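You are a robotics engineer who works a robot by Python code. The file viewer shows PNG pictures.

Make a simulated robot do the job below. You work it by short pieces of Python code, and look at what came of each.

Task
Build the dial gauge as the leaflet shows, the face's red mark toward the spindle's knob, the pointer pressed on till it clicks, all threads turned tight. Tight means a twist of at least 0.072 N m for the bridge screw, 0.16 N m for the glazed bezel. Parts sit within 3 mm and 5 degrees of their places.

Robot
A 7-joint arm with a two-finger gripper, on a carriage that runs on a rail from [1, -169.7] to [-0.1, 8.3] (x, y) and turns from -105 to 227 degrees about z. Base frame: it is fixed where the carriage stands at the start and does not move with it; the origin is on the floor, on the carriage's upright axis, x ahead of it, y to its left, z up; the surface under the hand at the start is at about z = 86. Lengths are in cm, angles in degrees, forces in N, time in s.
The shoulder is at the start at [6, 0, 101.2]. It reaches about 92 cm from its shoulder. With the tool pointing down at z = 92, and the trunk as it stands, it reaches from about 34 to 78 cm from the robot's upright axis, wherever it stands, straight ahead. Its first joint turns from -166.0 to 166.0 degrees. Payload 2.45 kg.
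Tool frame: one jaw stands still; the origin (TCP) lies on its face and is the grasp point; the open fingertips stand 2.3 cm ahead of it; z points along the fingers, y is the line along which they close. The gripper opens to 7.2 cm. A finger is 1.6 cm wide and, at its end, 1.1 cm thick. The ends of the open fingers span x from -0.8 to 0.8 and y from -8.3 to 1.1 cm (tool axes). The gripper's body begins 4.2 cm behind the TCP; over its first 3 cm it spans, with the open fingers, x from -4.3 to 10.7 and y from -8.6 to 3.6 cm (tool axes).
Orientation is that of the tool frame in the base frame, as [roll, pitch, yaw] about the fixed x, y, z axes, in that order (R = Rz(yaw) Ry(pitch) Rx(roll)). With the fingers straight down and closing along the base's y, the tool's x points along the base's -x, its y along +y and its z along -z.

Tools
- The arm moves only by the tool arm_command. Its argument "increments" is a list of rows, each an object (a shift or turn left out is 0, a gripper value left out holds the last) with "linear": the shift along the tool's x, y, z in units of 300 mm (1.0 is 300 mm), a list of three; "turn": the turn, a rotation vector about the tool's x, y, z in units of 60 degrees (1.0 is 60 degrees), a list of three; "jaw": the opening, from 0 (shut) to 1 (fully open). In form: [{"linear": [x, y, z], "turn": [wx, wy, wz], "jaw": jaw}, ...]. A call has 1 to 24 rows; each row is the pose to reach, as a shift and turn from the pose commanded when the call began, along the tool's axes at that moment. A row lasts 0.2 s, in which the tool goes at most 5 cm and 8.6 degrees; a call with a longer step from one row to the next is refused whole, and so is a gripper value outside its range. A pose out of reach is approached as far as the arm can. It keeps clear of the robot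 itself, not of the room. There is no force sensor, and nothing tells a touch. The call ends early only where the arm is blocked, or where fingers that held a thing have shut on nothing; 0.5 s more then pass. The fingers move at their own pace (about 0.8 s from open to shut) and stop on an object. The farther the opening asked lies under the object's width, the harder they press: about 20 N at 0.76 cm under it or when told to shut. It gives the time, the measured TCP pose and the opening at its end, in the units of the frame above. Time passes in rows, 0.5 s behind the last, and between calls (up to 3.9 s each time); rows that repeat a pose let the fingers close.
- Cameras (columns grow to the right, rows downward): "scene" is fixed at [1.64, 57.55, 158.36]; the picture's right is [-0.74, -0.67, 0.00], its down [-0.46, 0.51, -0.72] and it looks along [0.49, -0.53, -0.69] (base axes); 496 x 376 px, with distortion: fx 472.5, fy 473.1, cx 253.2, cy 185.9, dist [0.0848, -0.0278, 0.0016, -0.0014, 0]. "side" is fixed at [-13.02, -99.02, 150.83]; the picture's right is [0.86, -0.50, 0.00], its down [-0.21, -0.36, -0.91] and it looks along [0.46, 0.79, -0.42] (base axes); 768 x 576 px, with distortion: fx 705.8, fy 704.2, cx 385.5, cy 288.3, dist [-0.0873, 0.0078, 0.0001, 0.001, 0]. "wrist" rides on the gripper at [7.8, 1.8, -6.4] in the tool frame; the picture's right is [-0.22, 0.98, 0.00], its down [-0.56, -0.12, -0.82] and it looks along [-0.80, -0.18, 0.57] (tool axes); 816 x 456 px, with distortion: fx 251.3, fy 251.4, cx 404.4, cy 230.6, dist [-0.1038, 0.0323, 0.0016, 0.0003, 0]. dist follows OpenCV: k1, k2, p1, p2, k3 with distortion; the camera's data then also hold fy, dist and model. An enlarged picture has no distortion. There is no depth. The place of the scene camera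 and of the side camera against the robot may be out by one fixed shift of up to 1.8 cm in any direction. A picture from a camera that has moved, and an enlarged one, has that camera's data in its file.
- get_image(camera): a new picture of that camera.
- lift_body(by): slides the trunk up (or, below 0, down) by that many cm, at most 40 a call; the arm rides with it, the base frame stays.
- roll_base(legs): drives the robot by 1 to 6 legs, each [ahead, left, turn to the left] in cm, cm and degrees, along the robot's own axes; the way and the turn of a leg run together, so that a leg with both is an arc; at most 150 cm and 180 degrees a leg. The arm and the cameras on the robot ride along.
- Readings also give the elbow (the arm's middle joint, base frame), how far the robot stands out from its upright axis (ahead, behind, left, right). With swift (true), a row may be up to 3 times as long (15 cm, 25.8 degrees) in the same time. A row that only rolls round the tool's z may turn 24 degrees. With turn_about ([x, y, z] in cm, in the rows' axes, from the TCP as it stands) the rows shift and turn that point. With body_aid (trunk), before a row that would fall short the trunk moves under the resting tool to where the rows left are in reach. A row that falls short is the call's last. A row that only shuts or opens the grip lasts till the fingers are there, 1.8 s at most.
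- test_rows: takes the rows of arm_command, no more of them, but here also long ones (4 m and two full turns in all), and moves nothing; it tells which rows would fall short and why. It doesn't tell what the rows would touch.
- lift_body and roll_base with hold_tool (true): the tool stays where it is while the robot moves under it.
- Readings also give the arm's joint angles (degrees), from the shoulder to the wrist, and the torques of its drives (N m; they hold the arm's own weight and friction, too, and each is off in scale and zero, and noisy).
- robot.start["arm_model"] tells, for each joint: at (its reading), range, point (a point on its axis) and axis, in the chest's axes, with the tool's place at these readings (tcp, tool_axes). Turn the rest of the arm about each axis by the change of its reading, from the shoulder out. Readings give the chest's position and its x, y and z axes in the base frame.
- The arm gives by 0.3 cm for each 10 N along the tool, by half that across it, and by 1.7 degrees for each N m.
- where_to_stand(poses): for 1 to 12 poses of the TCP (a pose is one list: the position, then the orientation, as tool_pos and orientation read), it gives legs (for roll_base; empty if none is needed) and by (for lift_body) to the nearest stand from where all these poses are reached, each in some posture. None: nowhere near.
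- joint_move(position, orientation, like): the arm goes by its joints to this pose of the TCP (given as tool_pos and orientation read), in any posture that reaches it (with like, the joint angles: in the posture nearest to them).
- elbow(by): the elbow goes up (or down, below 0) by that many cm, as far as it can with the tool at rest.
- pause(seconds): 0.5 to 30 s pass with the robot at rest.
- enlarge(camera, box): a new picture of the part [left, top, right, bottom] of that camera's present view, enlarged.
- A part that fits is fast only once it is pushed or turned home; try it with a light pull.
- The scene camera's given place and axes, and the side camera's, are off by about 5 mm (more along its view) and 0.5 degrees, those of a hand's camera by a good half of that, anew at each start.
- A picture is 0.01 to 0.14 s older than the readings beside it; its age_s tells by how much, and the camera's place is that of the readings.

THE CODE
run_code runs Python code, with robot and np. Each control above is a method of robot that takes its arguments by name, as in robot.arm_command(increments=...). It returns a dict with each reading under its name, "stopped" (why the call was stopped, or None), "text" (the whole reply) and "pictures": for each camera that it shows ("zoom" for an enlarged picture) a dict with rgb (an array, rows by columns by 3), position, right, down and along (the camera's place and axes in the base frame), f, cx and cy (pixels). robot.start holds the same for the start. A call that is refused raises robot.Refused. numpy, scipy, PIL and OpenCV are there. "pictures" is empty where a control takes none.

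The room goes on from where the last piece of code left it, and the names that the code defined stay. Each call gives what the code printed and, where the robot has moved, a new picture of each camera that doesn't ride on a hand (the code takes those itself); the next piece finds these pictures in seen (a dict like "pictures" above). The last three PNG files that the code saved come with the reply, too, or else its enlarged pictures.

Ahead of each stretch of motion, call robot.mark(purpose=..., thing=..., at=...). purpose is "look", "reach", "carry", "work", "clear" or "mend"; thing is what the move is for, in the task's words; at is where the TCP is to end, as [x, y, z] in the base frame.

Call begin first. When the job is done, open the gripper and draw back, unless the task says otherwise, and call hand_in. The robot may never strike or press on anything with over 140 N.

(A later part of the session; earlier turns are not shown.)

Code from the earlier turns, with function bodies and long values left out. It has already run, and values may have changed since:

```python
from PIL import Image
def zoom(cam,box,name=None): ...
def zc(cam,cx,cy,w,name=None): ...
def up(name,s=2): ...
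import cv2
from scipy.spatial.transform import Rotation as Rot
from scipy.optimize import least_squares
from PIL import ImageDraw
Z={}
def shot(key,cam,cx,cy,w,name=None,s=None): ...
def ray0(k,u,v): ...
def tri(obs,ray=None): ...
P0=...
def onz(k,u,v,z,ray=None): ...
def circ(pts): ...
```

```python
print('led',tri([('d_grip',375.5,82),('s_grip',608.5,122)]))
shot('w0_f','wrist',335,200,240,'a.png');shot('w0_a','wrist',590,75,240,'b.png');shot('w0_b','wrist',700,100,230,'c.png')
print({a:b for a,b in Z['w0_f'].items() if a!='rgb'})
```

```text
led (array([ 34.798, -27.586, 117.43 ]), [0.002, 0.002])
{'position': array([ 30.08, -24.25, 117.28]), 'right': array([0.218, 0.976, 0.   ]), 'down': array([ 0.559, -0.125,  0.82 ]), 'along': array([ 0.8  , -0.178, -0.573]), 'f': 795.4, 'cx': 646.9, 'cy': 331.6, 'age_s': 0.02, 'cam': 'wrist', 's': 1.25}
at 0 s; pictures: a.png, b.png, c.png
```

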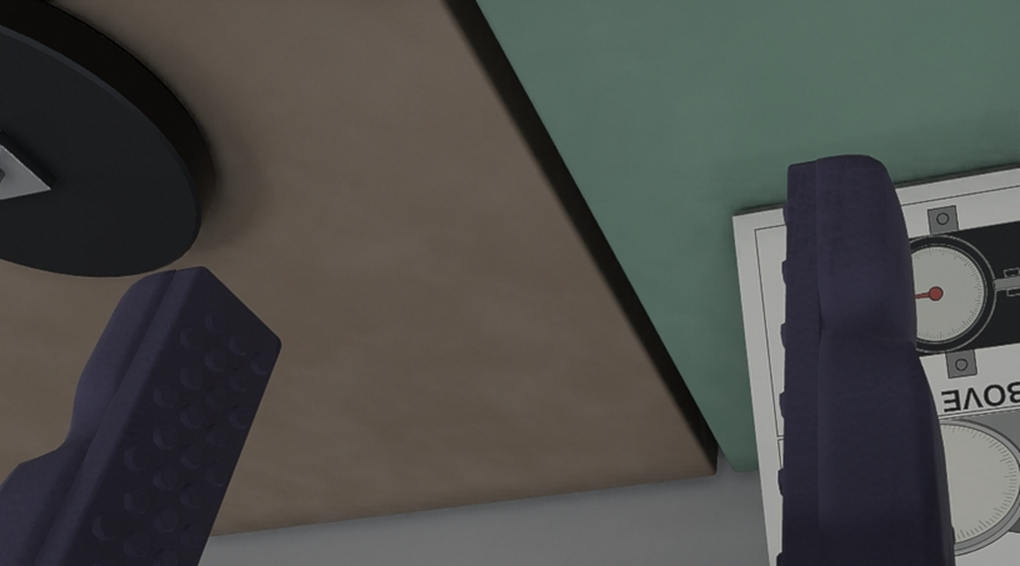

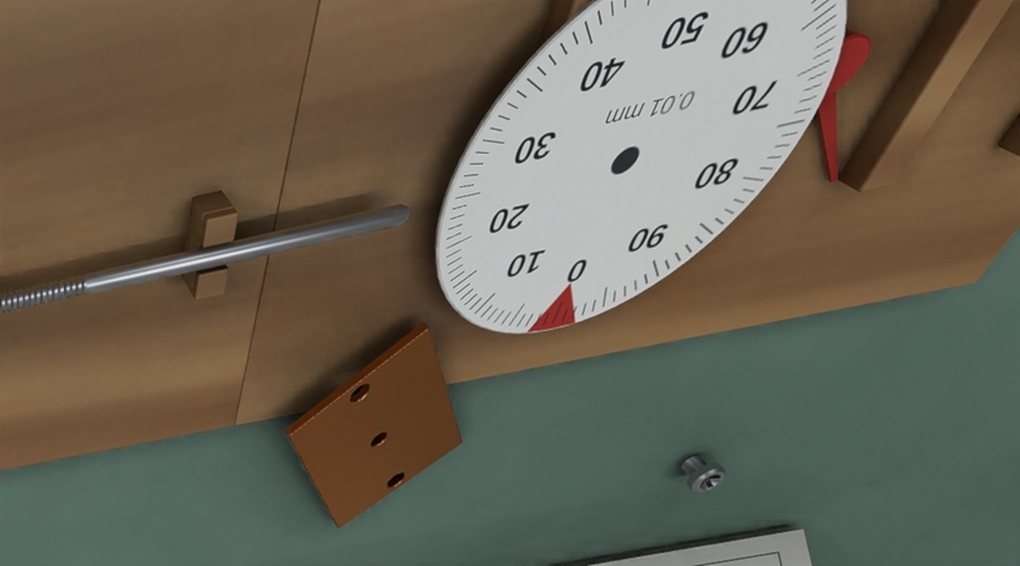

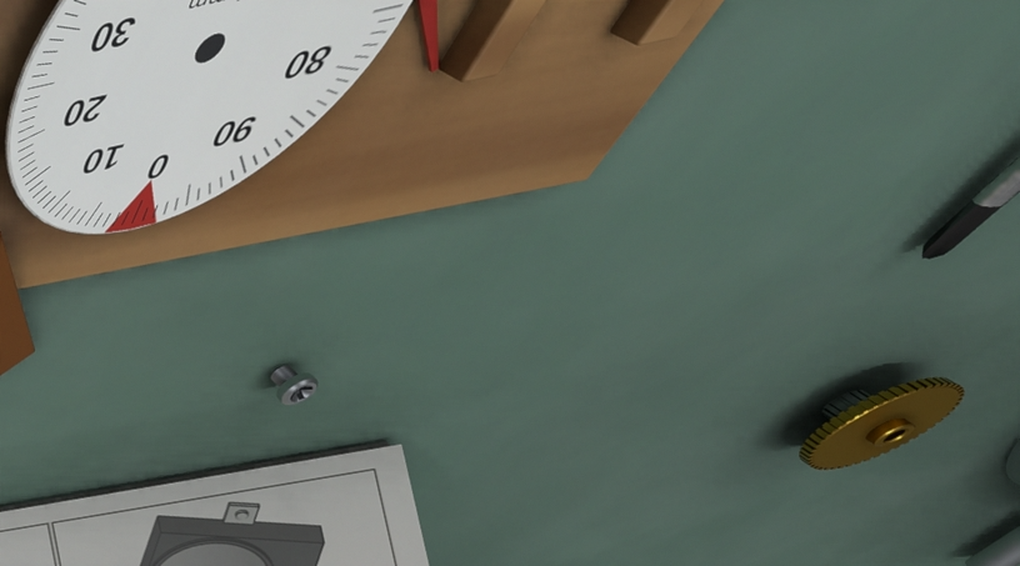

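```python
print(robot.start['tool_pos'],robot.start['orientation'])
r=robot.get_image(camera='wrist'); print({k:v for k,v in r.items() if k!='pictures'})
w=r['pictures']['wrist']; print([np.round(w[k],5).tolist() for k in ('position','right','down','along')])
def Rof(o): return Rot.from_euler('xyz',o,degrees=True).as_matrix()
def rv(v): return Rot.from_rotvec(np.radians(v)).as_matrix()
POSES={0:(np.array(robot.start['tool_pos']),Rof(robot.start['orientation']),7.19)}
for k in Z: Z[k]['pid']=0
OBS={k:list(v) for k,v in P0.items()}
OBS['facec']+=[('w0_a',625,160),('w0_b',209.5,47.5)]
OBS['brc']+=[('w0_a',378.5,439.5)];OBS['br1']+=[('w0_a',395.5,481)];OBS['br2']+=[('w0_a',360,393)]
OBS['screw1']+=[('w0_a',710,482),('w0_b',301,393)]
OBS['tray1']+=[('w0_a',976,282),('w0_b',588,179)]
OBS['gear1']+=[('w0_b',895,435)]
OBS['redtip']=[('w0_a',571,283),('w0_b',151,179),('s_br',766,296),('s_face',403,53),('d_face',676,423)]
del OBS['sdtip'],OBS['sptip']
TOBS={'led':[('d_grip',375.5,82),('s_grip',608.5,122)],
'f+':[('d_grip',381,517),('w0_f',788,165)],
'f-':[('d_grip',459,497)],
'm+':[('s_grip',562,437),('w0_f',204,266),('d_grip',656,703)],
'm-':[('s_grip',482,409),('w0_f',282,342)]}
TPRI={'led':([2.5,-1.5,-5.7],2.),'f+':([.8,0,2.3],.03),'f-':([-.8,0,2.3],.03),'m+':([.8,-7.2,2.3],.03),'m-':([-.8,-7.2,2.3],.03)}
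LEVEL=[['tray1','tray2','tray3'],['fixc1','fixc2']]
CAL={'scene':np.zeros(6),'side':np.zeros(6),'wrist':np.zeros(6)}
R0=np.diag([-1.,1,-1])
WR=R0.T@np.c_[w['right'],w['down'],w['along']]; u_,s_,v_=np.linalg.svd(WR); WR=u_@v_
WP=np.array([7.8,1.75,-6.4])
PC={}
def toolpose(pid,pc=None):
    p,R,_=POSES[pid]; c=(pc if pc is not None else PC).get(pid,np.zeros(6))
    return p+c[:3],rv(c[3:])@R
def campose(k,cal=None,pc=None):
    z=Z[k]; c=(cal or CAL)[z['cam']]
    if z['cam']=='wrist':
        p,R=toolpose(z['pid'],pc); return p+R@(WP+c[:3]),R@rv(c[3:])@WR
    return z['position']+c[:3],rv(c[3:])@np.c_[z['right'],z['down'],z['along']]
def proj(k,X,cp=None):
    z=Z[k];p,R=cp or campose(k); q=(np.asarray(X,float)-p)@R
    u=z['f']*q[...,0]/q[...,2]+z['cx'];v=z['f']*q[...,1]/q[...,2]+z['cy']
    return np.stack([(u+.5)*z['s']-.5,(v+.5)*z['s']-.5],-1)
def ray(k,u,v):
    z=Z[k]; s=z['s']; u=(u+.5)/s-.5; v=(v+.5)/s-.5;p,R=campose(k)
    d=R@np.array([(u-z['cx'])/z['f'],(v-z['cy'])/z['f'],1]);return p,d/np.linalg.norm(d)
def T(*obs): return tri(obs,ray)
def OZ(k,u,v,z): return onz(k,u,v,z,ray)
PTS={};TP={}
def bundle(verbose=True):
    global PC
    wn=list(OBS);tn=list(TOBS)
    pids=sorted({Z[o[0]]['pid'] for v in TOBS.values() for o in v}|{Z[o[0]]['pid'] for v in OBS.values() for o in v if Z[o[0]]['cam']=='wrist'})
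    keys={o[0] for v in list(OBS.values())+list(TOBS.values()) for o in v}
    x0=np.concatenate([CAL['scene'],CAL['side'],CAL['wrist']]+[np.zeros(6) for p in pids]+[T(*OBS[n])[0] for n in wn]+[TP.get(n,TPRI[n][0]) for n in tn])
    def un(x):
        cal={'scene':x[:6],'side':x[6:12],'wrist':x[12:18]};i=18
        pc={p:x[i+6*j:i+6*j+6] for j,p in enumerate(pids)};i+=6*len(pids)
        W={n:x[i+3*j:i+3*j+3] for j,n in enumerate(wn)};i+=3*len(wn)
        Tt={n:x[i+3*j:i+3*j+3] for j,n in enumerate(tn)}
        return cal,pc,W,Tt
    def f(x,rep=False):
        cal,pc,W,Tt=un(x);r=[];cp={k:campose(k,cal,pc) for k in keys};tp={p:toolpose(p,pc) for p in pids}
        for n in wn:
            for k,u,v in OBS[n]:
                e=proj(k,W[n],cp[k])-[u,v];r.append(e/1.0)
                if rep and np.linalg.norm(e)>2: print('  res',n,k,e)
        for n in tn:
            for k,u,v in TOBS[n]:
                p,R=tp[Z[k]['pid']];e=proj(k,p+R@Tt[n],cp[k])-[u,v];r.append(e/1.2)
                if rep and np.linalg.norm(e)>2: print('  res',n,k,e)
            r.append((Tt[n]-TPRI[n][0])/TPRI[n][1])
        r+=[(cal['scene'][:3]+cal['side'][:3])/2/1.2,(cal['scene'][:3]-cal['side'][:3])/.6,cal['scene'][3:]/.35,cal['side'][3:]/.35,cal['wrist'][:3]/.25,cal['wrist'][3:]/.25]
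        for p in pids: r+=[pc[p][:3]/SP,pc[p][3:]/SR]
        for L in LEVEL:
            zz=np.array([W[n][2] for n in L]);r.append((zz-zz.mean())/.02)
        return np.concatenate(r)
    s=least_squares(f,x0,loss='soft_l1',f_scale=2);cal,pc,W,Tt=un(s.x);CAL.update(cal);PC=pc;PTS.update(W);TP.update(Tt)
    if verbose:
        f(s.x,True);print('cost',round(s.cost,1),'n',len(s.fun)-len(s.x))
        for k in cal:print(k,cal[k])
        for k in pc:print(' pose',k,pc[k])
        print({k:v.round(2).tolist() for k,v in Tt.items()})
SP,SR=.05,.1
bundle()
for k,v in PTS.items():print(k,v)
def tiny(): Image.new('RGB',(8,8)).save('t.png')
tiny()
```

```text
[37.79, -25.94, 110.95] [-179.9, 0.1, 180.0]
{'stopped': None, 'text': 'taken', 'taken': ''}
[[30.08, -24.25, 117.28], [0.2179, 0.976, 0.0001], [0.5592, -0.125, 0.8196], [0.7999, -0.1785, -0.573]]
cost 26.4 n 66
scene [ 0.994 -0.466 -0.749  0.032  0.054 -0.051]
side [ 0.835  0.115 -0.768  0.09   0.154 -0.132]
wrist [ 0.001  0.027  0.266 -0.236  0.143 -0.273]
 pose 0 [-0.001  0.     0.001  0.044  0.019  0.03 ]
{'led': [2.22, -1.82, -5.8], 'f+': [0.74, 0.03, 2.29], 'f-': [-0.76, 0.03, 2.3], 'm+': [0.76, -7.23, 2.3], 'm-': [-0.75, -7.23, 2.31]}
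gear1 [59.22  22.282 88.091]
bush [55.246 34.277 87.009]
fixc1 [48.265 24.206 88.41 ]
fixc2 [38.125 24.144 88.418]
screw1 [54.015  3.308 87.429]
facec [42.913 -4.683 88.147]
brc [49.957 -8.198 87.463]
br1 [52.135 -6.791 86.771]
br2 [47.779 -9.597 88.178]
tray1 [48.944  7.698 86.886]
pin [ 35.391 -14.786  89.377]
tray2 [ 48.683 -23.634  86.903]
tray3 [ 33.366 -23.51   86.881]
hole1 [35.455 -4.602 87.526]
redtip [45.771 -4.708 88.137]
at 0 s; pictures: t.png
```

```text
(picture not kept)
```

```python
AM=robot.start['arm_model']
Q0=np.array(AM['at']);QR=np.array(AM['range']);AP=np.array(AM['point']);AA=np.array(AM['axis']);AA/=np.linalg.norm(AA,axis=1)[:,None]
def fk(q,chest=None,CR=None,pts=False):
    chest=ST['chest'] if chest is None else chest; CR=ST['CR'] if CR is None else CR
    R=CR.copy();t=np.array(chest,float);out=[]
    for i in range(7):
        out.append(R@AP[i]+t)
        Ri=rv(AA[i]*(q[i]-Q0[i]));t=t+R@(AP[i]-Ri@AP[i]);R=R@Ri
    p=R@np.array(AM['tcp'])+t;Rt=R@np.array(AM['tool_axes']).T
    return (p,Rt,out) if pts else (p,Rt)
ST={'p':np.array([37.86,-25.95,110.9]),'R':R0.copy(),'jaw':7.2,'q':Q0.copy(),'chest':np.array([0,0,101.2]),'CR':np.eye(3),'pid':0}
LOG=[]
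def down(yaw): return rv([0,0,yaw])@R0     # yaw 0: camera toward robot, fixed jaw on +y side
def eul(R): return Rot.from_matrix(R).as_euler('xyz',degrees=True)
def rvec(R): return np.degrees(Rot.from_matrix(R).as_rotvec())
def note(r,quiet=False):
    ST['q']=np.array(r['joint angles']);ST['chest']=np.array(r['chest position']);ST['CR']=np.array(r['chest axes']).T
    ST['pid']+=1;pm=np.array(r['tool_pos']);Rm=Rof(r['orientation']);POSES[ST['pid']]=(pm,Rm,r['gripper_width'])
    ST['r']=r;ST['tau']=np.array(r['joint torques'])
    LOG.append(dict(pid=ST['pid'],cp=ST['p'].copy(),cR=ST['R'].copy(),pm=pm,Rm=Rm,q=ST['q'],tau=ST['tau'],w=r['gripper_width']))
    if not quiet or r['stopped']:
        print(f"[{ST['pid']}] t={r['clock']} pos",pm,'err',(pm-ST['p']).round(2),'rot err',rvec(Rm@ST['R'].T).round(1),'w',r['gripper_width'],'stop',r['stopped'])
        print('    q',ST['q'],'tau',ST['tau'],'chest',ST['chest'])
def mkrows(poses,about=None):
    p0,Rr=ST['p'],ST['R'];rows=[]
    for p,R,j in poses:
        if about is None: lin=Rr.T@(p-p0)
        else: lin=Rr.T@((p+R@about)-(p0+Rr@about))
        row={'linear':(lin/30).tolist(),'turn':(rvec(Rr.T@R)/60).tolist()}
        if j is not None: row['jaw']=float(np.clip(j/7.2,0,1))
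        rows.append(row)
    return rows
def run(poses,quiet=False,**kw):
    n=int(np.ceil(len(poses)/24));sz=int(np.ceil(len(poses)/n))
    for i in range(0,len(poses),sz):
        ch=poses[i:i+sz]
        r=robot.arm_command(increments=mkrows(ch),**kw)
        ST['p'],ST['R']=np.array(ch[-1][0],float),ch[-1][1].copy()
        js=[c[2] for c in ch if c[2] is not None]
        if js: ST['jaw']=js[-1]
        note(r,quiet)
        if r['stopped']: print(r['text']); raise RuntimeError('stopped')
    return r
def path(wps,v=4.2,w=7.8,start=None,smooth=1):
    # wps: (pos, R or None, jaw cm or None[, speed]); blended path sampled into rows
    p,R,j=start or (ST['p'],ST['R'],ST['jaw']);dense=[];K=20
    for wp in wps:
        p1=np.array(wp[0],float);R1=R if wp[1] is None else wp[1];j1=j if wp[2] is None else wp[2];vv=wp[3] if len(wp)>3 else v
        a=rvec(R1@R.T);n=max(np.linalg.norm(p1-p)/vv,np.linalg.norm(a)/w,.5);m=int(np.ceil(n*K))
        for s in np.arange(1,m+1)/m: dense.append((p+(p1-p)*s,rv(a*s)@R,j1))
        p,R,j=p1,R1,j1
    s0=start or (ST['p'],ST['R'],ST['jaw']);h=int(K*smooth)
    dense=[(s0[0],s0[1],dense[0][2])]*h+dense+[dense[-1]]*h
    N=len(dense)-h-1;n=int(np.ceil(N/K));out=[]
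    for i in range(1,n+1):
        c=round(i*N/n);seg=dense[c:c+h+1]
        out.append((np.mean([s[0] for s in seg],0),Rot.from_matrix([s[1] for s in seg]).mean().as_matrix(),seg[0][2]))
    return out
def go(*wps,quiet=False,**kw): return run(path(wps,**kw),quiet)
def grip(j): return run([(ST['p'],ST['R'],j)])
def test(poses):
    idx=np.unique(np.round(np.linspace(0,len(poses)-1,min(24,len(poses)))).astype(int))
    r=robot.test_rows(increments=mkrows([poses[i] for i in idx]));print(len(poses),'rows:',r['text'])
def shot(key,cam,cx,cy,w,name=None,s=None):
    W_,H_={'scene':(496,376),'side':(768,576),'wrist':(816,456)}[cam];h=w*H_/W_
    cx=np.clip(cx,w/2,W_-w/2);cy=np.clip(cy,h/2,H_-h/2)
    z=zc(cam,cx,cy,w); z['cam']=cam; z['pid']=ST['pid']; Z[key]=z
    z['s']=s or {'scene':2,'side':1.5,'wrist':1.25}[cam]
    if name: show(key,name)
    return z
def show(key,name,curves=(),pts=(),crop=None):
    z=Z[key];s=z['s'];im=Image.fromarray(z['rgb']); im=im.resize((round(im.width*s),round(im.height*s)),Image.LANCZOS)
    d=ImageDraw.Draw(im)
    for c in curves:
        for u,v in proj(key,c): d.point((round(u),round(v)),fill=(255,40,40))
    for X in pts:
        u,v=proj(key,X);d.line([u-4,v,u+4,v],fill=(0,255,0));d.line([u,v-4,u,v+4],fill=(0,255,0))
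    if crop: im=im.crop(crop)
    if name: im.save(name)
    return im
BASE=robot.start['pictures']
def fullpix(cam,X):
    Z['_']=dict(BASE[cam],cam=cam,pid=ST['pid'],s=1);p,R=campose('_');b=BASE[cam]
    q=(np.array(X,float)-p)@R
    return cv2.projectPoints(q[None],np.zeros(3),np.zeros(3),np.array([[b['f'],0,b['cx']],[0,b['fy'],b['cy']],[0,0,1]]),b['dist'])[0].ravel()
def look(key,cam,X,w=None,name=None,s=None):
    u,v=fullpix(cam,X);return shot(key,cam,u,v,w or {'scene':82,'side':128,'wrist':200}[cam],name,s)
def ring(c,r,n=120,ax=(0,0,1)):
    ax=np.array(ax,float);ax/=np.linalg.norm(ax);a=np.cross(ax,[0,1,0] if abs(ax[1])<.9 else [1,0,0]);a/=np.linalg.norm(a);b=np.cross(ax,a)
    t=np.linspace(0,2*np.pi,n,endpoint=False)[:,None];return np.array(c)+r*(np.cos(t)*a+np.sin(t)*b)
def seg(a,b,n=40): return np.linspace(np.array(a,float),np.array(b,float),n)
print('post',T(('s_case',382,487),('d_fix',745,249)))
print('pinA',T(('s_case',347,357),('d_fix',859,255)))
print('pinC',T(('s_case',470,361),('d_fix',831,279)))
print('fork',T(('s_fix',227,481),('d_fix',131,337)),T(('s_fix',284,532),('d_fix',131,337)),T(('s_fix',227,481),('d_fix',192,323)))
print('table',T(('s_fix',920,347),('d_fix',189,680)))
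for zz in (89.8,89.9,90.0):
  print(zz,circ([OZ('s_case',*p,zz) for p in [(136,350),(753,250),(500,72),(390,538)]])[:2],circ([OZ('d_fix',*p,zz) for p in [(653,222),(1009,222),(830,288)]])[:2])
print(OZ('d_fix',583,587,86.2),OZ('d_sp',294,577,86.2),OZ('d_sp',966,343,86.2),OZ('s_br',165,657,86.2))
tiny()
```

```text
post (array([59.207, 36.244, 88.487]), [0.01, 0.01])
pinA (array([61.951, 35.056, 88.178]), [0.006, 0.006])
pinC (array([60.442, 33.848, 88.237]), [0.001, 0.001])
fork (array([42.796, 36.605, 89.883]), [0.714, 0.714]) (array([42.108, 36.349, 89.667]), [0.046, 0.046]) (array([43.729, 36.361, 89.675]), [0.02, 0.02])
table (array([38.08 , 24.208, 86.271]), [0.003, 0.003])
89.8 (array([60.446, 33.865]), np.float64(4.562360376084425)) (array([60.542, 33.979]), np.float64(4.5838916012249245))
89.9 (array([60.361, 33.899]), np.float64(4.555632339028608)) (array([60.421, 33.759]), np.float64(4.576285025290083))
90.0 (array([60.276, 33.933]), np.float64(4.548904301973442)) (array([60.3  , 33.538]), np.float64(4.568678449355942))
[48.314 24.243 86.2  ] [ 33.352 -23.551  86.2  ] [ 48.719 -23.671  86.2  ] [48.949  7.669 86.2  ]
at 0 s; pictures: t.png
```

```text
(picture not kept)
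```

```python
c=np.array([60.43,33.86,0])
pA=OZ('s_case',382,487,88.49);pB=OZ('s_case',546,223,88.49)
print(pA,pB,(pA+pB)/2,np.linalg.norm(pA-pB),np.degrees(np.arctan2(*(pA-pB)[1::-1])))
g1=OZ('s_case',347,357,88.18);g2=OZ('s_case',574,403,88.18);print(g1,g2)
b=PTS['bush'];ang=np.degrees(np.arctan2(*(c-b)[1::-1]));print('stem ang',ang,np.linalg.norm((c-b)[:2]))
Rc=rv([0,0,90-ang])
for n,p in dict(pA=pA,pB=pB,g1=g1,g2=g2,b=b).items():print(n,Rc@(p-c))
print('rim in',circ([OZ('s_case',*p,89.85) for p in [(161,350),(728,250),(500,87),(390,515)]])[:2])
for zz in (89.2,89.3,89.4): print('ledge in',zz,circ([OZ('s_case',*p,zz) for p in [(189,370),(714,280),(500,125)]])[:2])
print('fork',[OZ('s_fix',*p,89.67) for p in [(211,469),(227,481),(276,443),(261,432),(268,521),(284,533),(333,494),(318,483)]])
print('fixcorners',[OZ('s_fix',*p,88.41) for p in [(561,4),(918,280),(411,733),(54,409)]])
for zz in (88.6,88.7,88.8): print(zz,circ([OZ('s_fix',*p,zz) for p in [(301,310),(785,265),(560,92),(520,495)]])[:2],circ([OZ('d_fix',*p,zz) for p in [(99,466),(488,452),(300,382),(290,539)]])[:2])
show('s_case','a.png',[ring([60.42,33.87,89.83],4.57),ring([60.42,33.87,89.83],4.2),ring([60.42,33.87,89.3],3.9),ring([60.42,33.87,86.23],4.57),ring([60.42,33.87,86.5],3.9)])
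shot('s_sd','scene',240,260,110,'b.png');shot('s_tab','scene',330,250,330,'c.png')
```

```text
[59.192 36.248 88.49 ] [61.654 31.503 88.49 ] [60.423 33.876 88.49 ] 5.346306394936254 117.42157836970088
[61.957 35.055 88.18 ] [58.627 33.246 88.18 ]
stem ang -4.600301947984677 5.2011612582107585
pA [-2.281 -1.426 88.49 ]
pB [ 2.251  1.409 88.49 ]
g1 [-1.314  1.427 88.18 ]
g2 [ 0.756 -1.748 88.18 ]
b [-0.    -5.201 87.009]
rim in (array([60.45 , 33.855]), np.float64(4.190283878831324))
ledge in 89.2 (array([60.527, 33.847]), np.float64(3.907937429353943))
ledge in 89.3 (array([60.442, 33.881]), np.float64(3.9022250030673558))
ledge in 89.4 (array([60.357, 33.915]), np.float64(3.896512576781902))
fork [array([44.171, 36.39 , 89.67 ]), array([43.755, 36.354, 89.67 ]), array([43.718, 35.235, 89.67 ]), array([44.106, 35.27 , 89.67 ]), array([42.55 , 36.386, 89.67 ]), array([42.143, 36.351, 89.67 ]), array([42.11, 35.23, 89.67]), array([42.491, 35.264, 89.67 ])]
fixcorners [array([48.268, 24.193, 88.41 ]), array([38.112, 24.123, 88.41 ]), array([38.065, 37.055, 88.41 ]), array([48.164, 37.167, 88.41 ])]
88.6 (array([43.276, 29.149]), np.float64(4.641792911155168)) (array([43.378, 29.697]), np.float64(4.669023838584564))
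88.7 (array([43.217, 29.189]), np.float64(4.6350667635179725)) (array([43.287, 29.488]), np.float64(4.661427263384885))
88.8 (array([43.159, 29.23 ]), np.float64(4.6283406158806395)) (array([43.197, 29.279]), np.float64(4.653830688185165))
at 0 s; pictures: a.png, b.png, c.png
```

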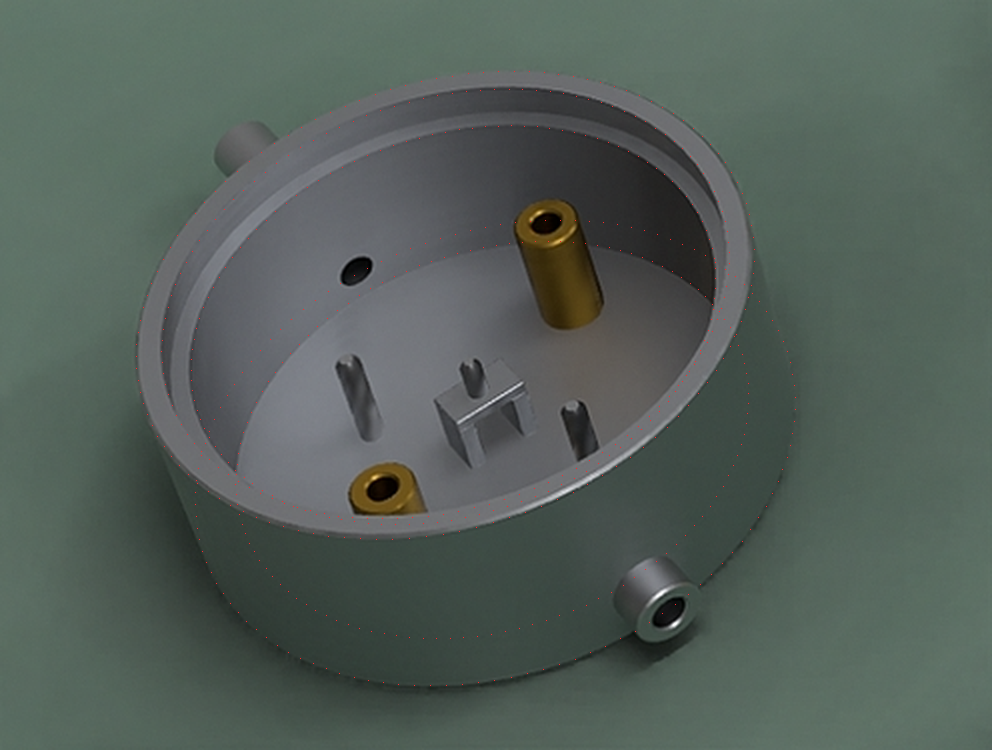

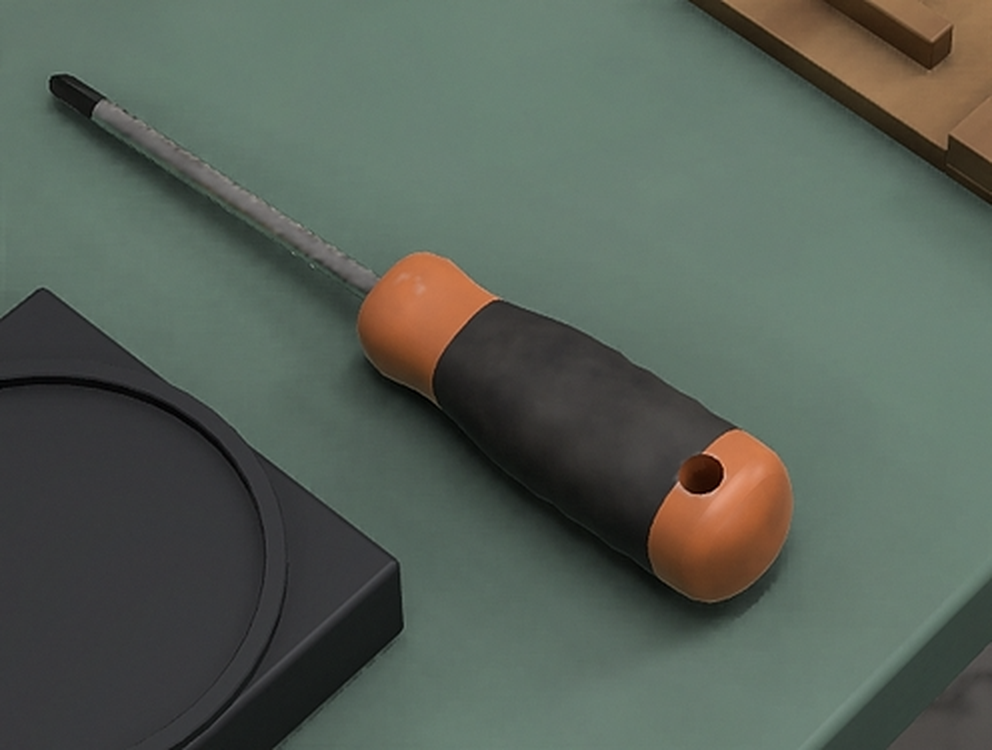

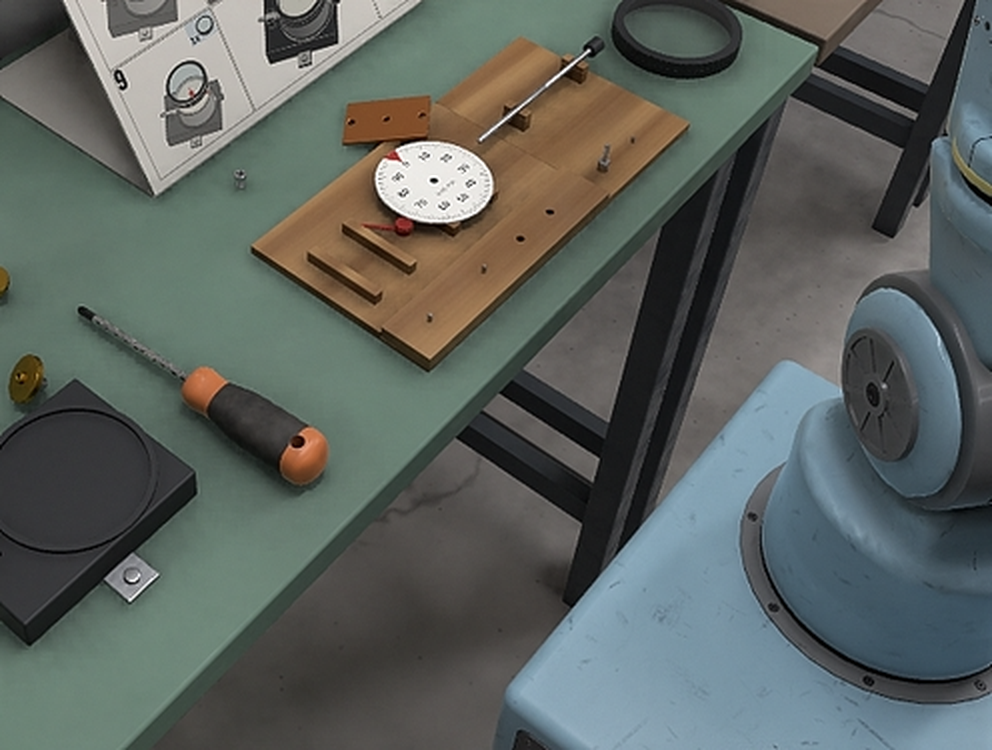

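```python
ZT=86.22
print('leaflet foot',OZ('s_tab',155,196,ZT),'table edge',OZ('s_tab',130,745,ZT),OZ('s_tab',815,52,ZT),OZ('s_sd',990,565,ZT))
def dirv(a): return np.array([np.cos(np.radians(a)),np.sin(np.radians(a)),0])
UP=np.array([0,0,1.])
C0=np.array([60.43,33.87,89.83]);ga=330-94.7
yaw=ga+180-90-360;print(yaw)
pg=C0+dirv(ga)*3.5+UP*(2.3+1.5)
pp=path([([50,12,104],down(yaw*.6),2.2),(pg,down(yaw),2.2)])
test(pp)
print(pg); tiny()
```

```text
leaflet foot [57.795  8.203 86.22 ] table edge [30.106 37.252 86.22 ] [ 30.682 -38.49   86.22 ] [30.437 15.156 86.22 ]
-34.69999999999999
17 rows: every row is in reach
[58.438 30.992 93.63 ]
at 0 s; pictures: scene, side, t.png
```

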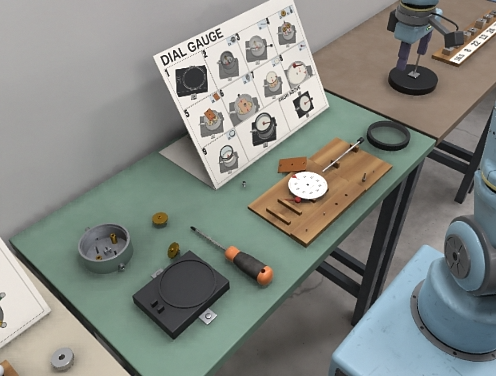

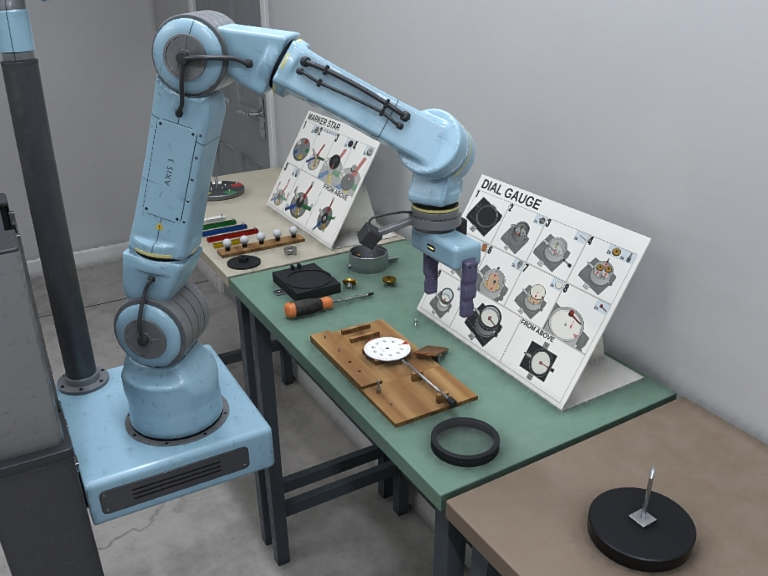

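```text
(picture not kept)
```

```python
robot.mark(purpose='reach',thing='case',at=(C0+dirv(ga)*3.75+UP*0.1).tolist())
run(pp)
w=robot.get_image(camera='wrist')['pictures']['wrist']
Rw=np.c_[w['right'],w['down'],w['along']]@WR.T;print('via cam',w['position']-Rw@WP,rvec(Rw@ST['R'].T))
look('s1','scene',ST['p']+UP*1,110,'a.png');look('d1','side',ST['p']+UP*0,128,'b.png');shot('w1','wrist',440,130,400,'c.png')
```

```text
[1] t=3.9 pos [58.43 31.02 93.67] err [-0.01  0.03  0.04] rot err [-0.1 -0.1  0. ] w 2.14 stop None
    q [-24.5  46.3  10.7  77.8 -27.4  66.5  53.7] tau [ -0.62 -22.51   3.4   -6.82   0.     0.23  -0.12] chest [ -0.04   0.06 101.22]
via cam [58.331 30.932 93.813] [-0.02  -0.011 -0.067]
at 4 s; pictures: scene, side, a.png, b.png, c.png
```

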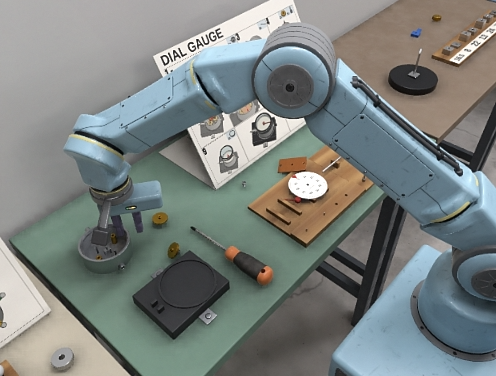

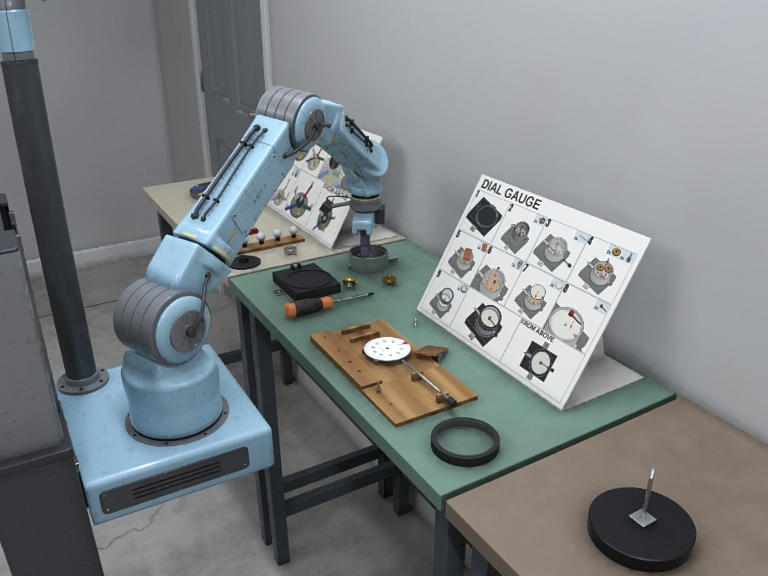

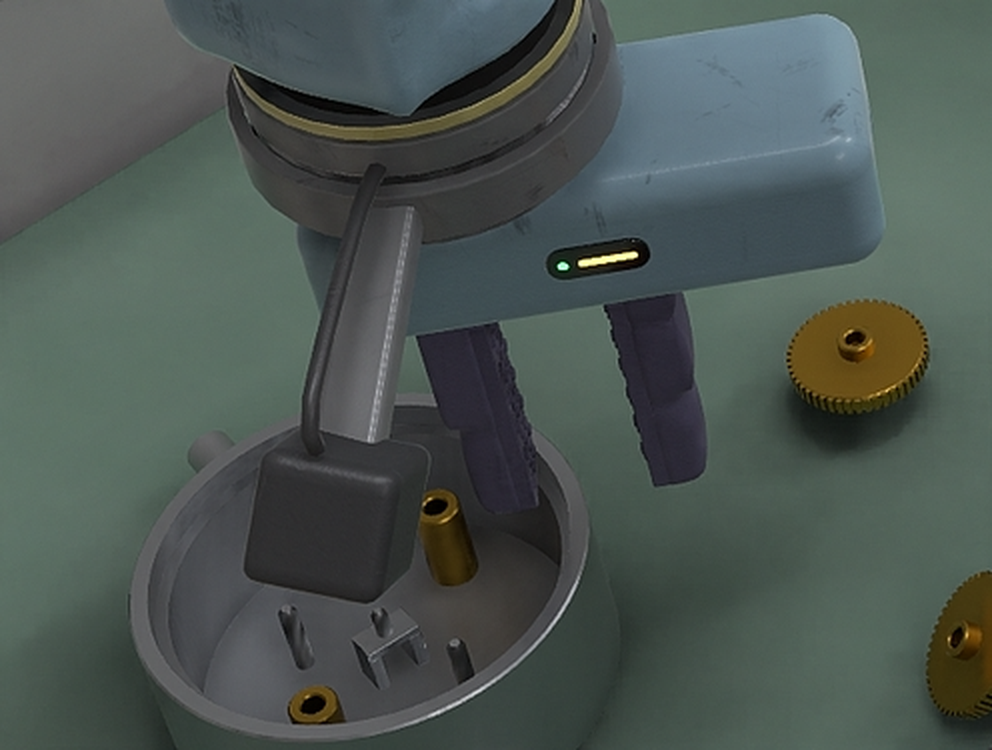

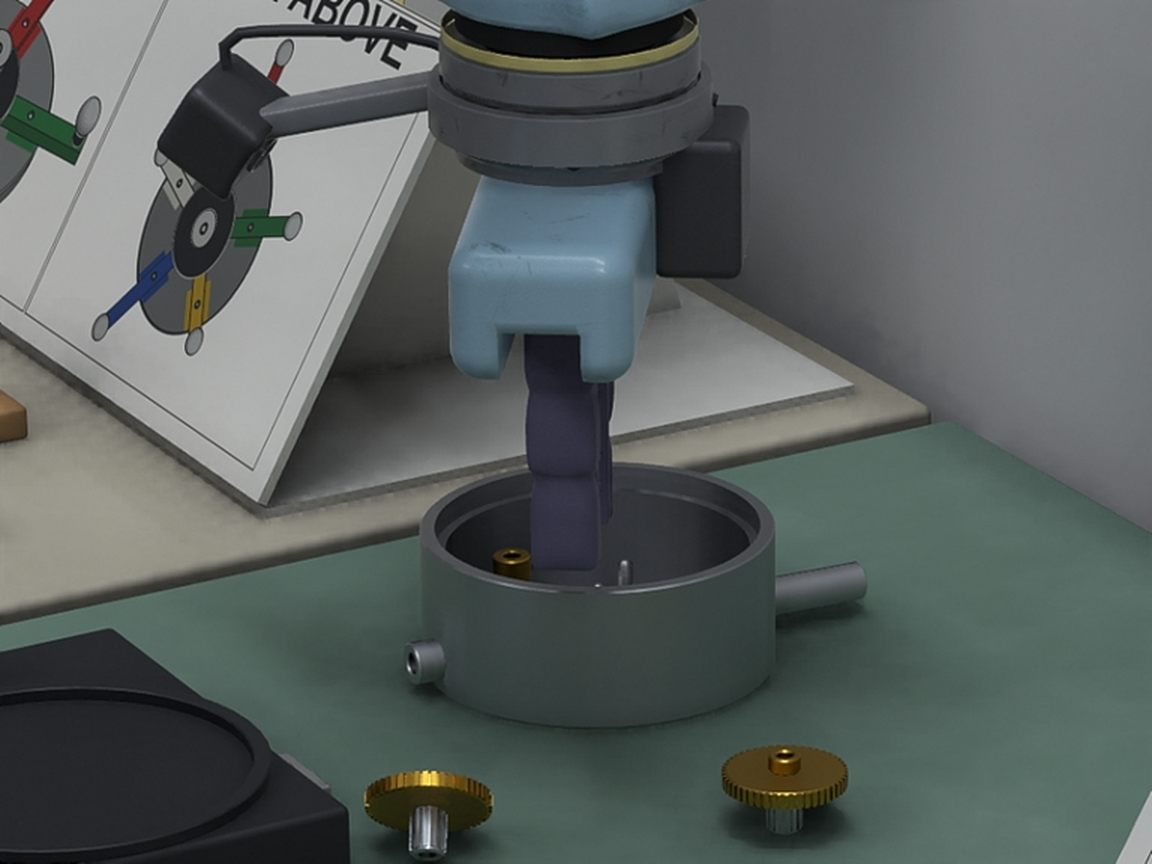

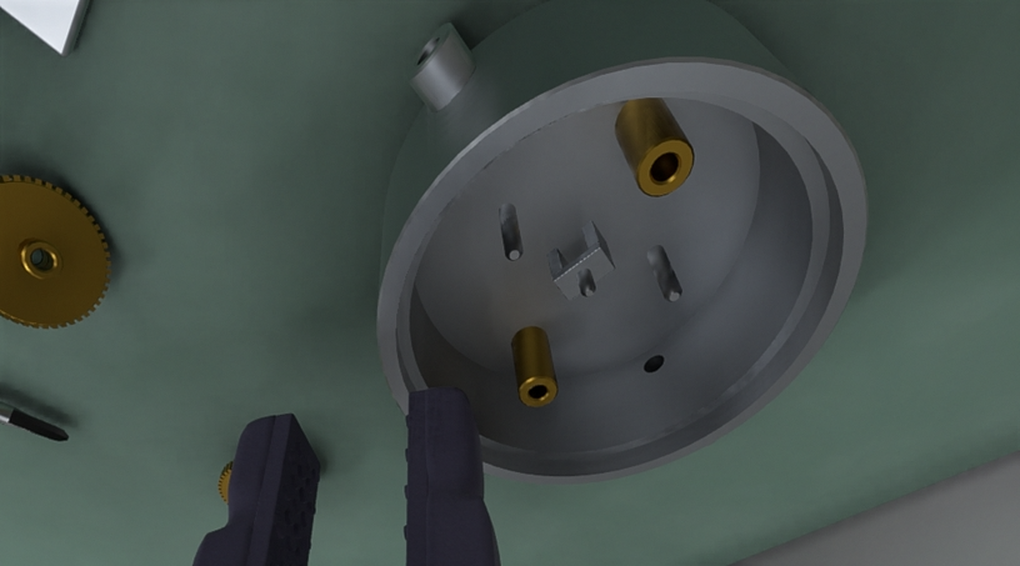

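```python
def note(r,quiet=False):
    ST['q']=np.array(r['joint angles']);ST['chest']=np.array(r['chest position']);ST['CR']=np.array(r['chest axes']).T
    ST['pid']+=1;pm=np.array(r['tool_pos']);Rm=Rof(r['orientation']);POSES[ST['pid']]=(ST['p'].copy(),ST['R'].copy(),r['gripper_width'])
    ST['r']=r;ST['tau']=np.array(r['joint torques'])
    LOG.append(dict(pid=ST['pid'],cp=ST['p'].copy(),cR=ST['R'].copy(),pm=pm,Rm=Rm,q=ST['q'],tau=ST['tau'],w=r['gripper_width']))
    if not quiet or r['stopped']:
        print(f"[{ST['pid']}] t={r['clock']} pos",pm,'err',(pm-ST['p']).round(2),'rot err',rvec(Rm@ST['R'].T).round(1),'w',r['gripper_width'],'stop',r['stopped'])
        print('    q',ST['q'],'tau',ST['tau'],'chest z',ST['chest'][2])
POSES[0]=(np.array([37.86,-25.95,110.9]),R0.copy(),7.2);POSES[1]=(ST['p'].copy(),ST['R'].copy(),2.2)
def findled(k,add=True):
    z=Z[k];p,R=toolpose(z['pid']);u,v=(proj(k,p+R@TP['led'])+.5)/z['s']-.5
    im=z['rgb'].astype(float);h=9;u0,v0=int(round(u)),int(round(v))
    if not(h<=u0<im.shape[1]-h and h<=v0<im.shape[0]-h): return None
    a=im[v0-h:v0+h+1,u0-h:u0+h+1];m=np.clip(a[...,1]-70,0,None)*((a[...,1]-a[...,0]>25)&(a[...,1]-a[...,2]>8))
    if m.sum()<300: return None
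    yy,xx=np.mgrid[-h:h+1,-h:h+1];uv=(np.array([u0+(m*xx).sum()/m.sum(),v0+(m*yy).sum()/m.sum()])+.5)*z['s']-.5
    print('led',k,uv,'pred',proj(k,p+R@TP['led']))
    if add: TOBS['led'].append((k,*uv))
    return uv
TOBS['led']=[]
for k in ('d_grip','s_grip','s1'): findled(k)
TOBS['f+']+=[('s1',538,508),('w1',409.5,392)];TOBS['f-']+=[('d1',611,522)]
OBS['postA']=[('s_case',382,487),('d_fix',745,249),('w1',665,167.5),('s1',314,702),('d1',512,555.5)]
OBS['postB']=[('s_case',546,223),('w1',538,391.5),('s1',437,505)]
OBS['wallhole']=[('s_case',357,271),('w1',654,364)]
OBS['gear2']=[('s_gear',385,584),('w1',39.5,258),('s1',956,637)]
OBS['bush']+=[('w1',428,52)]
SP,SR=.04,.07
bundle()
print(PTS['postA'],PTS['postB'],PTS['wallhole'],PTS['bush'],PTS['gear2'])
print('g2 bottom',T(('d1',428,855),('d_fix',661,548)) if 0 else '')
look('w1g','wrist',PTS['gear2'],150,'a.png')
```

```text
led d_grip [375.297  82.191] pred [380.96  84.39]
led s_grip [608.43  121.816] pred [603.698 123.224]
led s1 [560.624 265.829] pred [543.762 270.784]
  res postA s1 [-0.842  1.888]
  res postB s1 [-1.149  1.665]
  res f+ d_grip [-2.459  1.157]
  res f- d_grip [ 1.953 -0.446]
cost 38.4 n 90
scene [ 0.95  -0.107 -0.556  0.066  0.037 -0.086]
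side [ 0.621 -0.125 -0.647  0.084  0.151 -0.192]
wrist [ 0.058  0.061  0.25  -0.139  0.04  -0.267]
 pose 0 [ 0.007  0.009 -0.004  0.023 -0.007 -0.019]
 pose 1 [-0.007 -0.009  0.004 -0.011  0.016  0.03 ]
{'led': [2.25, -1.82, -5.83], 'f+': [0.76, 0.04, 2.3], 'f-': [-0.78, 0.05, 2.3], 'm+': [0.77, -7.25, 2.3], 'm-': [-0.74, -7.25, 2.3]}
[59.448 36.494 88.334] [62.105 31.638 88.112] [64.481 33.851 86.981] [55.476 34.519 86.849] [51.633 26.317 87.588]
g2 bottom
at 4 s; pictures: a.png
```

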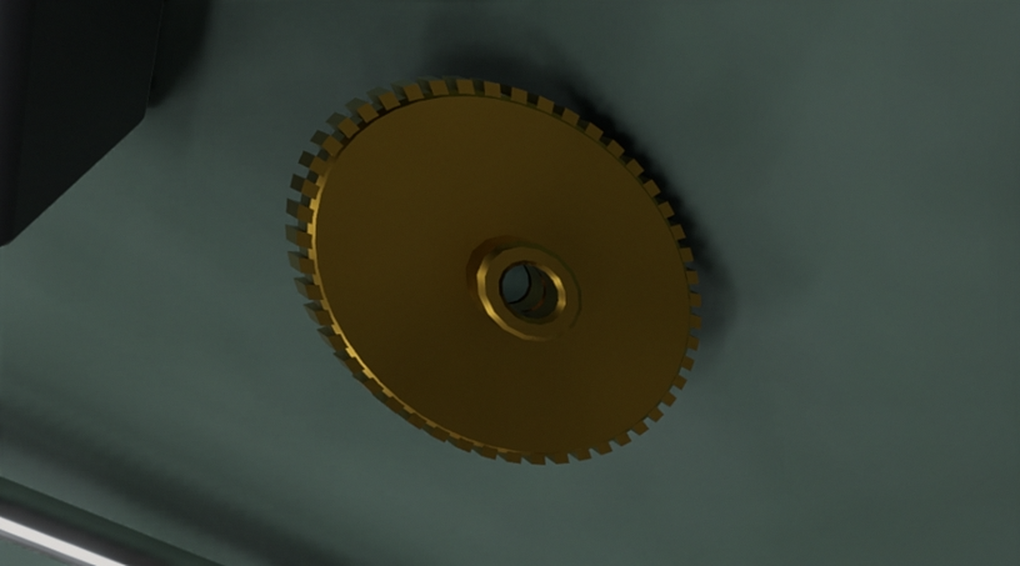

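```python
TOBS['led']=[]
for k in ('d_grip','s_grip','s1'): findled(k)
LEVEL.append(['postA','postB']);LEVEL.append(['bush','wallhole'])
TPRI['f+']=([.77,0,2.3],.04);TPRI['f-']=([-.77,0,2.3],.04);TPRI['m+']=([.77,-7.2,2.3],.04);TPRI['m-']=([-.77,-7.2,2.3],.04)
bundle()
print(PTS['postA'],PTS['postB'],PTS['wallhole'],PTS['bush'],PTS['gear2'],PTS['fixc1'],PTS['fixc2'])
def fitring(obs,c0,r0,fixr=False,tilt=False,fixz=False):
    # obs: {key:[(u,v),..]} points on a circle
    def f(x):
        n=np.array([x[4],x[5],1.]);n/=np.linalg.norm(n);r=[]
        for k,L in obs.items():
            for u,v in L:
                p,d=ray(k,u,v);X=p+d*((x[:3]-p)@n)/(d@n);e=X-x[:3];e1=x[:3]+e/np.linalg.norm(e)*x[3];t=np.cross(n,e);m=np.cross(t,d);m/=np.linalg.norm(m)
                r.append((X-e1)@m)
        return np.r_[r,(x[3]-r0)*(10 if fixr else 1e-3),x[4:]*(1e-3 if tilt else 100),(x[2]-c0[2])*(10 if fixz else 1e-3)]
    s=least_squares(f,np.r_[c0,r0,0,0]);print('ring',s.x,'rms',np.sqrt(np.mean(s.fun**2)).round(3));return s.x
CASE0={'s_case':[(136,350),(753,250),(500,72),(390,538)],'d_fix':[(653,222),(1009,222),(830,288)],'w1':[(377,330),(866,205),(690,58),(560,484)]}
x=fitring(CASE0,C0,4.57)
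FIXR={'s_fix':[(301,310),(785,265),(560,92),(520,495)],'d_fix':[(99,466),(488,452),(300,382),(290,539)]}
fitring(FIXR,[43.2,29.2,88.8],4.63)
print('table',T(('s_fix',920,347),('d_fix',189,680)),T(('s_br',165,657),('d_face',505,220)),T(('s_sp',942,407),('d_sp',294,577)))
show('w1','a.png',[ring(x[:3],x[3]),ring(x[:3],4.2)])
```

```text
led d_grip [375.297  82.191] pred [375.728  82.08 ]
led s_grip [608.43  121.816] pred [608.773 122.062]
led s1 [562.538 265.935] pred [560.281 265.877]
  res postA s1 [-0.772  1.919]
  res postB s1 [-1.34   1.638]
  res f+ d_grip [-2.239  1.268]
  res f- d1 [-2.054  0.955]
cost 33.6 n 94
scene [ 0.913 -0.115 -0.495  0.089  0.037 -0.073]
side [ 0.615 -0.159 -0.636  0.091  0.157 -0.191]
wrist [ 0.07   0.078  0.23  -0.12   0.037 -0.244]
 pose 0 [ 0.006  0.007 -0.002  0.015 -0.008 -0.013]
 pose 1 [-0.007 -0.007  0.003 -0.008  0.013  0.021]
{'led': [2.25, -1.84, -5.84], 'f+': [0.74, 0.05, 2.31], 'f-': [-0.77, 0.05, 2.3], 'm+': [0.76, -7.27, 2.29], 'm-': [-0.73, -7.25, 2.29]}
[59.458 36.511 88.334] [61.934 31.737 88.332] [64.609 33.827 86.852] [55.479 34.535 86.852] [51.626 26.335 87.605] [48.442 24.427 88.263] [38.249 24.368 88.272]
ring [60.717 34.118 89.673  4.582  0.     0.   ] rms 0.016
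ring [43.321 29.479 88.669  4.659 -0.    -0.   ] rms 0.01
table (array([38.204, 24.436, 86.114]), [0.007, 0.007]) (array([49.115,  7.851, 86.138]), [0.054, 0.054]) (array([ 33.397, -23.564,  86.073]), [0.005, 0.005])
at 4 s; pictures: a.png
```

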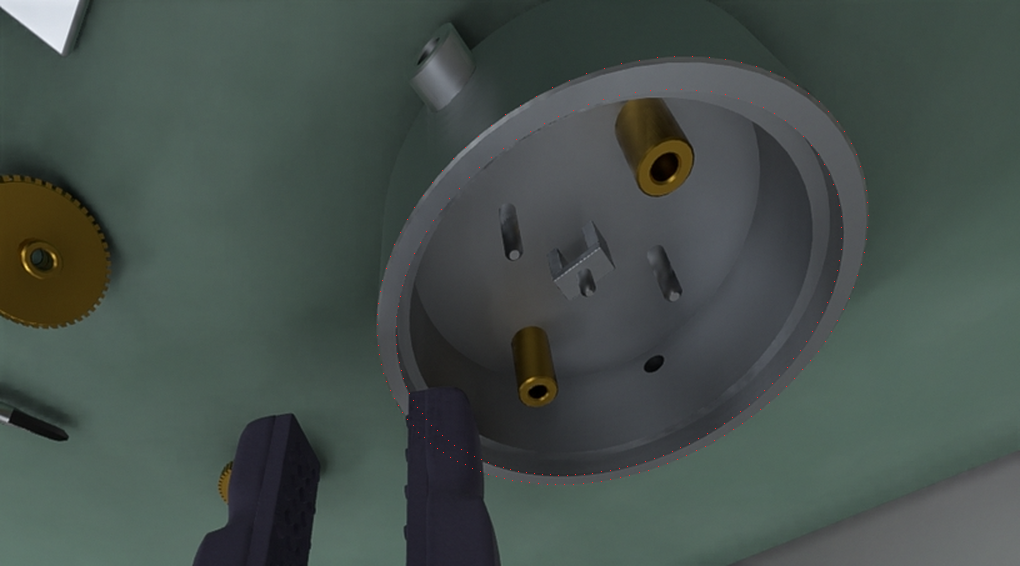

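```python
ZT=86.1
C0=np.array([60.71,34.12,89.67]);FX=np.array([43.32,29.48,88.27])
pg=C0+dirv(ga)*3.72
go((C0+dirv(ga)*3.55+UP*2.6,None,None),(C0+dirv(ga)*3.6+UP*.6,None,None,2),(pg,None,None,1))
grip(0)
robot.mark(purpose='carry',thing='case',at=(FX+dirv(330)*3.8+UP*3.57).tolist())
Rp=down(yaw+94.8);pt=FX+dirv(ga+94.8)*3.8+UP*(3.57+1.0)
go((pg+UP*4,None,None,2.5),(pt+UP*1.5,Rp,None),(pt,None,None,1.5))
look('s2','scene',FX+UP*4,110,'a.png');look('d2','side',FX+UP*5,128,'b.png');shot('w2','wrist',480,150,360,'c.png')
```

```text
[2] t=5.0 pos [58.58 30.98 89.64] err [-0.01 -0.08 -0.03] rot err [ 0.  -0.1  0. ] w 2.14 stop None
    q [-24.7  49.5  10.3  79.1 -26.3  61.1  55.7] tau [ -0.94 -22.85   2.88  -6.84  -0.03   0.24  -0.1 ] chest z 101.22
[3] t=5.7 pos [58.57 30.97 89.64] err [-0.02 -0.09 -0.03] rot err [ 0.  -0.1 -0.1] w 0.72 stop None
    q [-24.7  49.5  10.3  79.1 -26.3  61.1  55.8] tau [ -1.08 -23.04   2.95  -6.93  -0.09   0.26  -0.14] chest z 101.22
[4] t=9.4 pos [46.73 27.49 92.89] err [ 0.12 -0.1   0.05] rot err [ 0.1 -0.3  0.2] w 0.72 stop None
    q [-10.7  36.8  33.  106.9 -41.7  51.7 -15. ] tau [ -1.16 -17.97   5.54  -6.39  -0.19   0.27  -0.15] chest z 101.2
at 9 s; pictures: scene, side, a.png, b.png, c.png
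```

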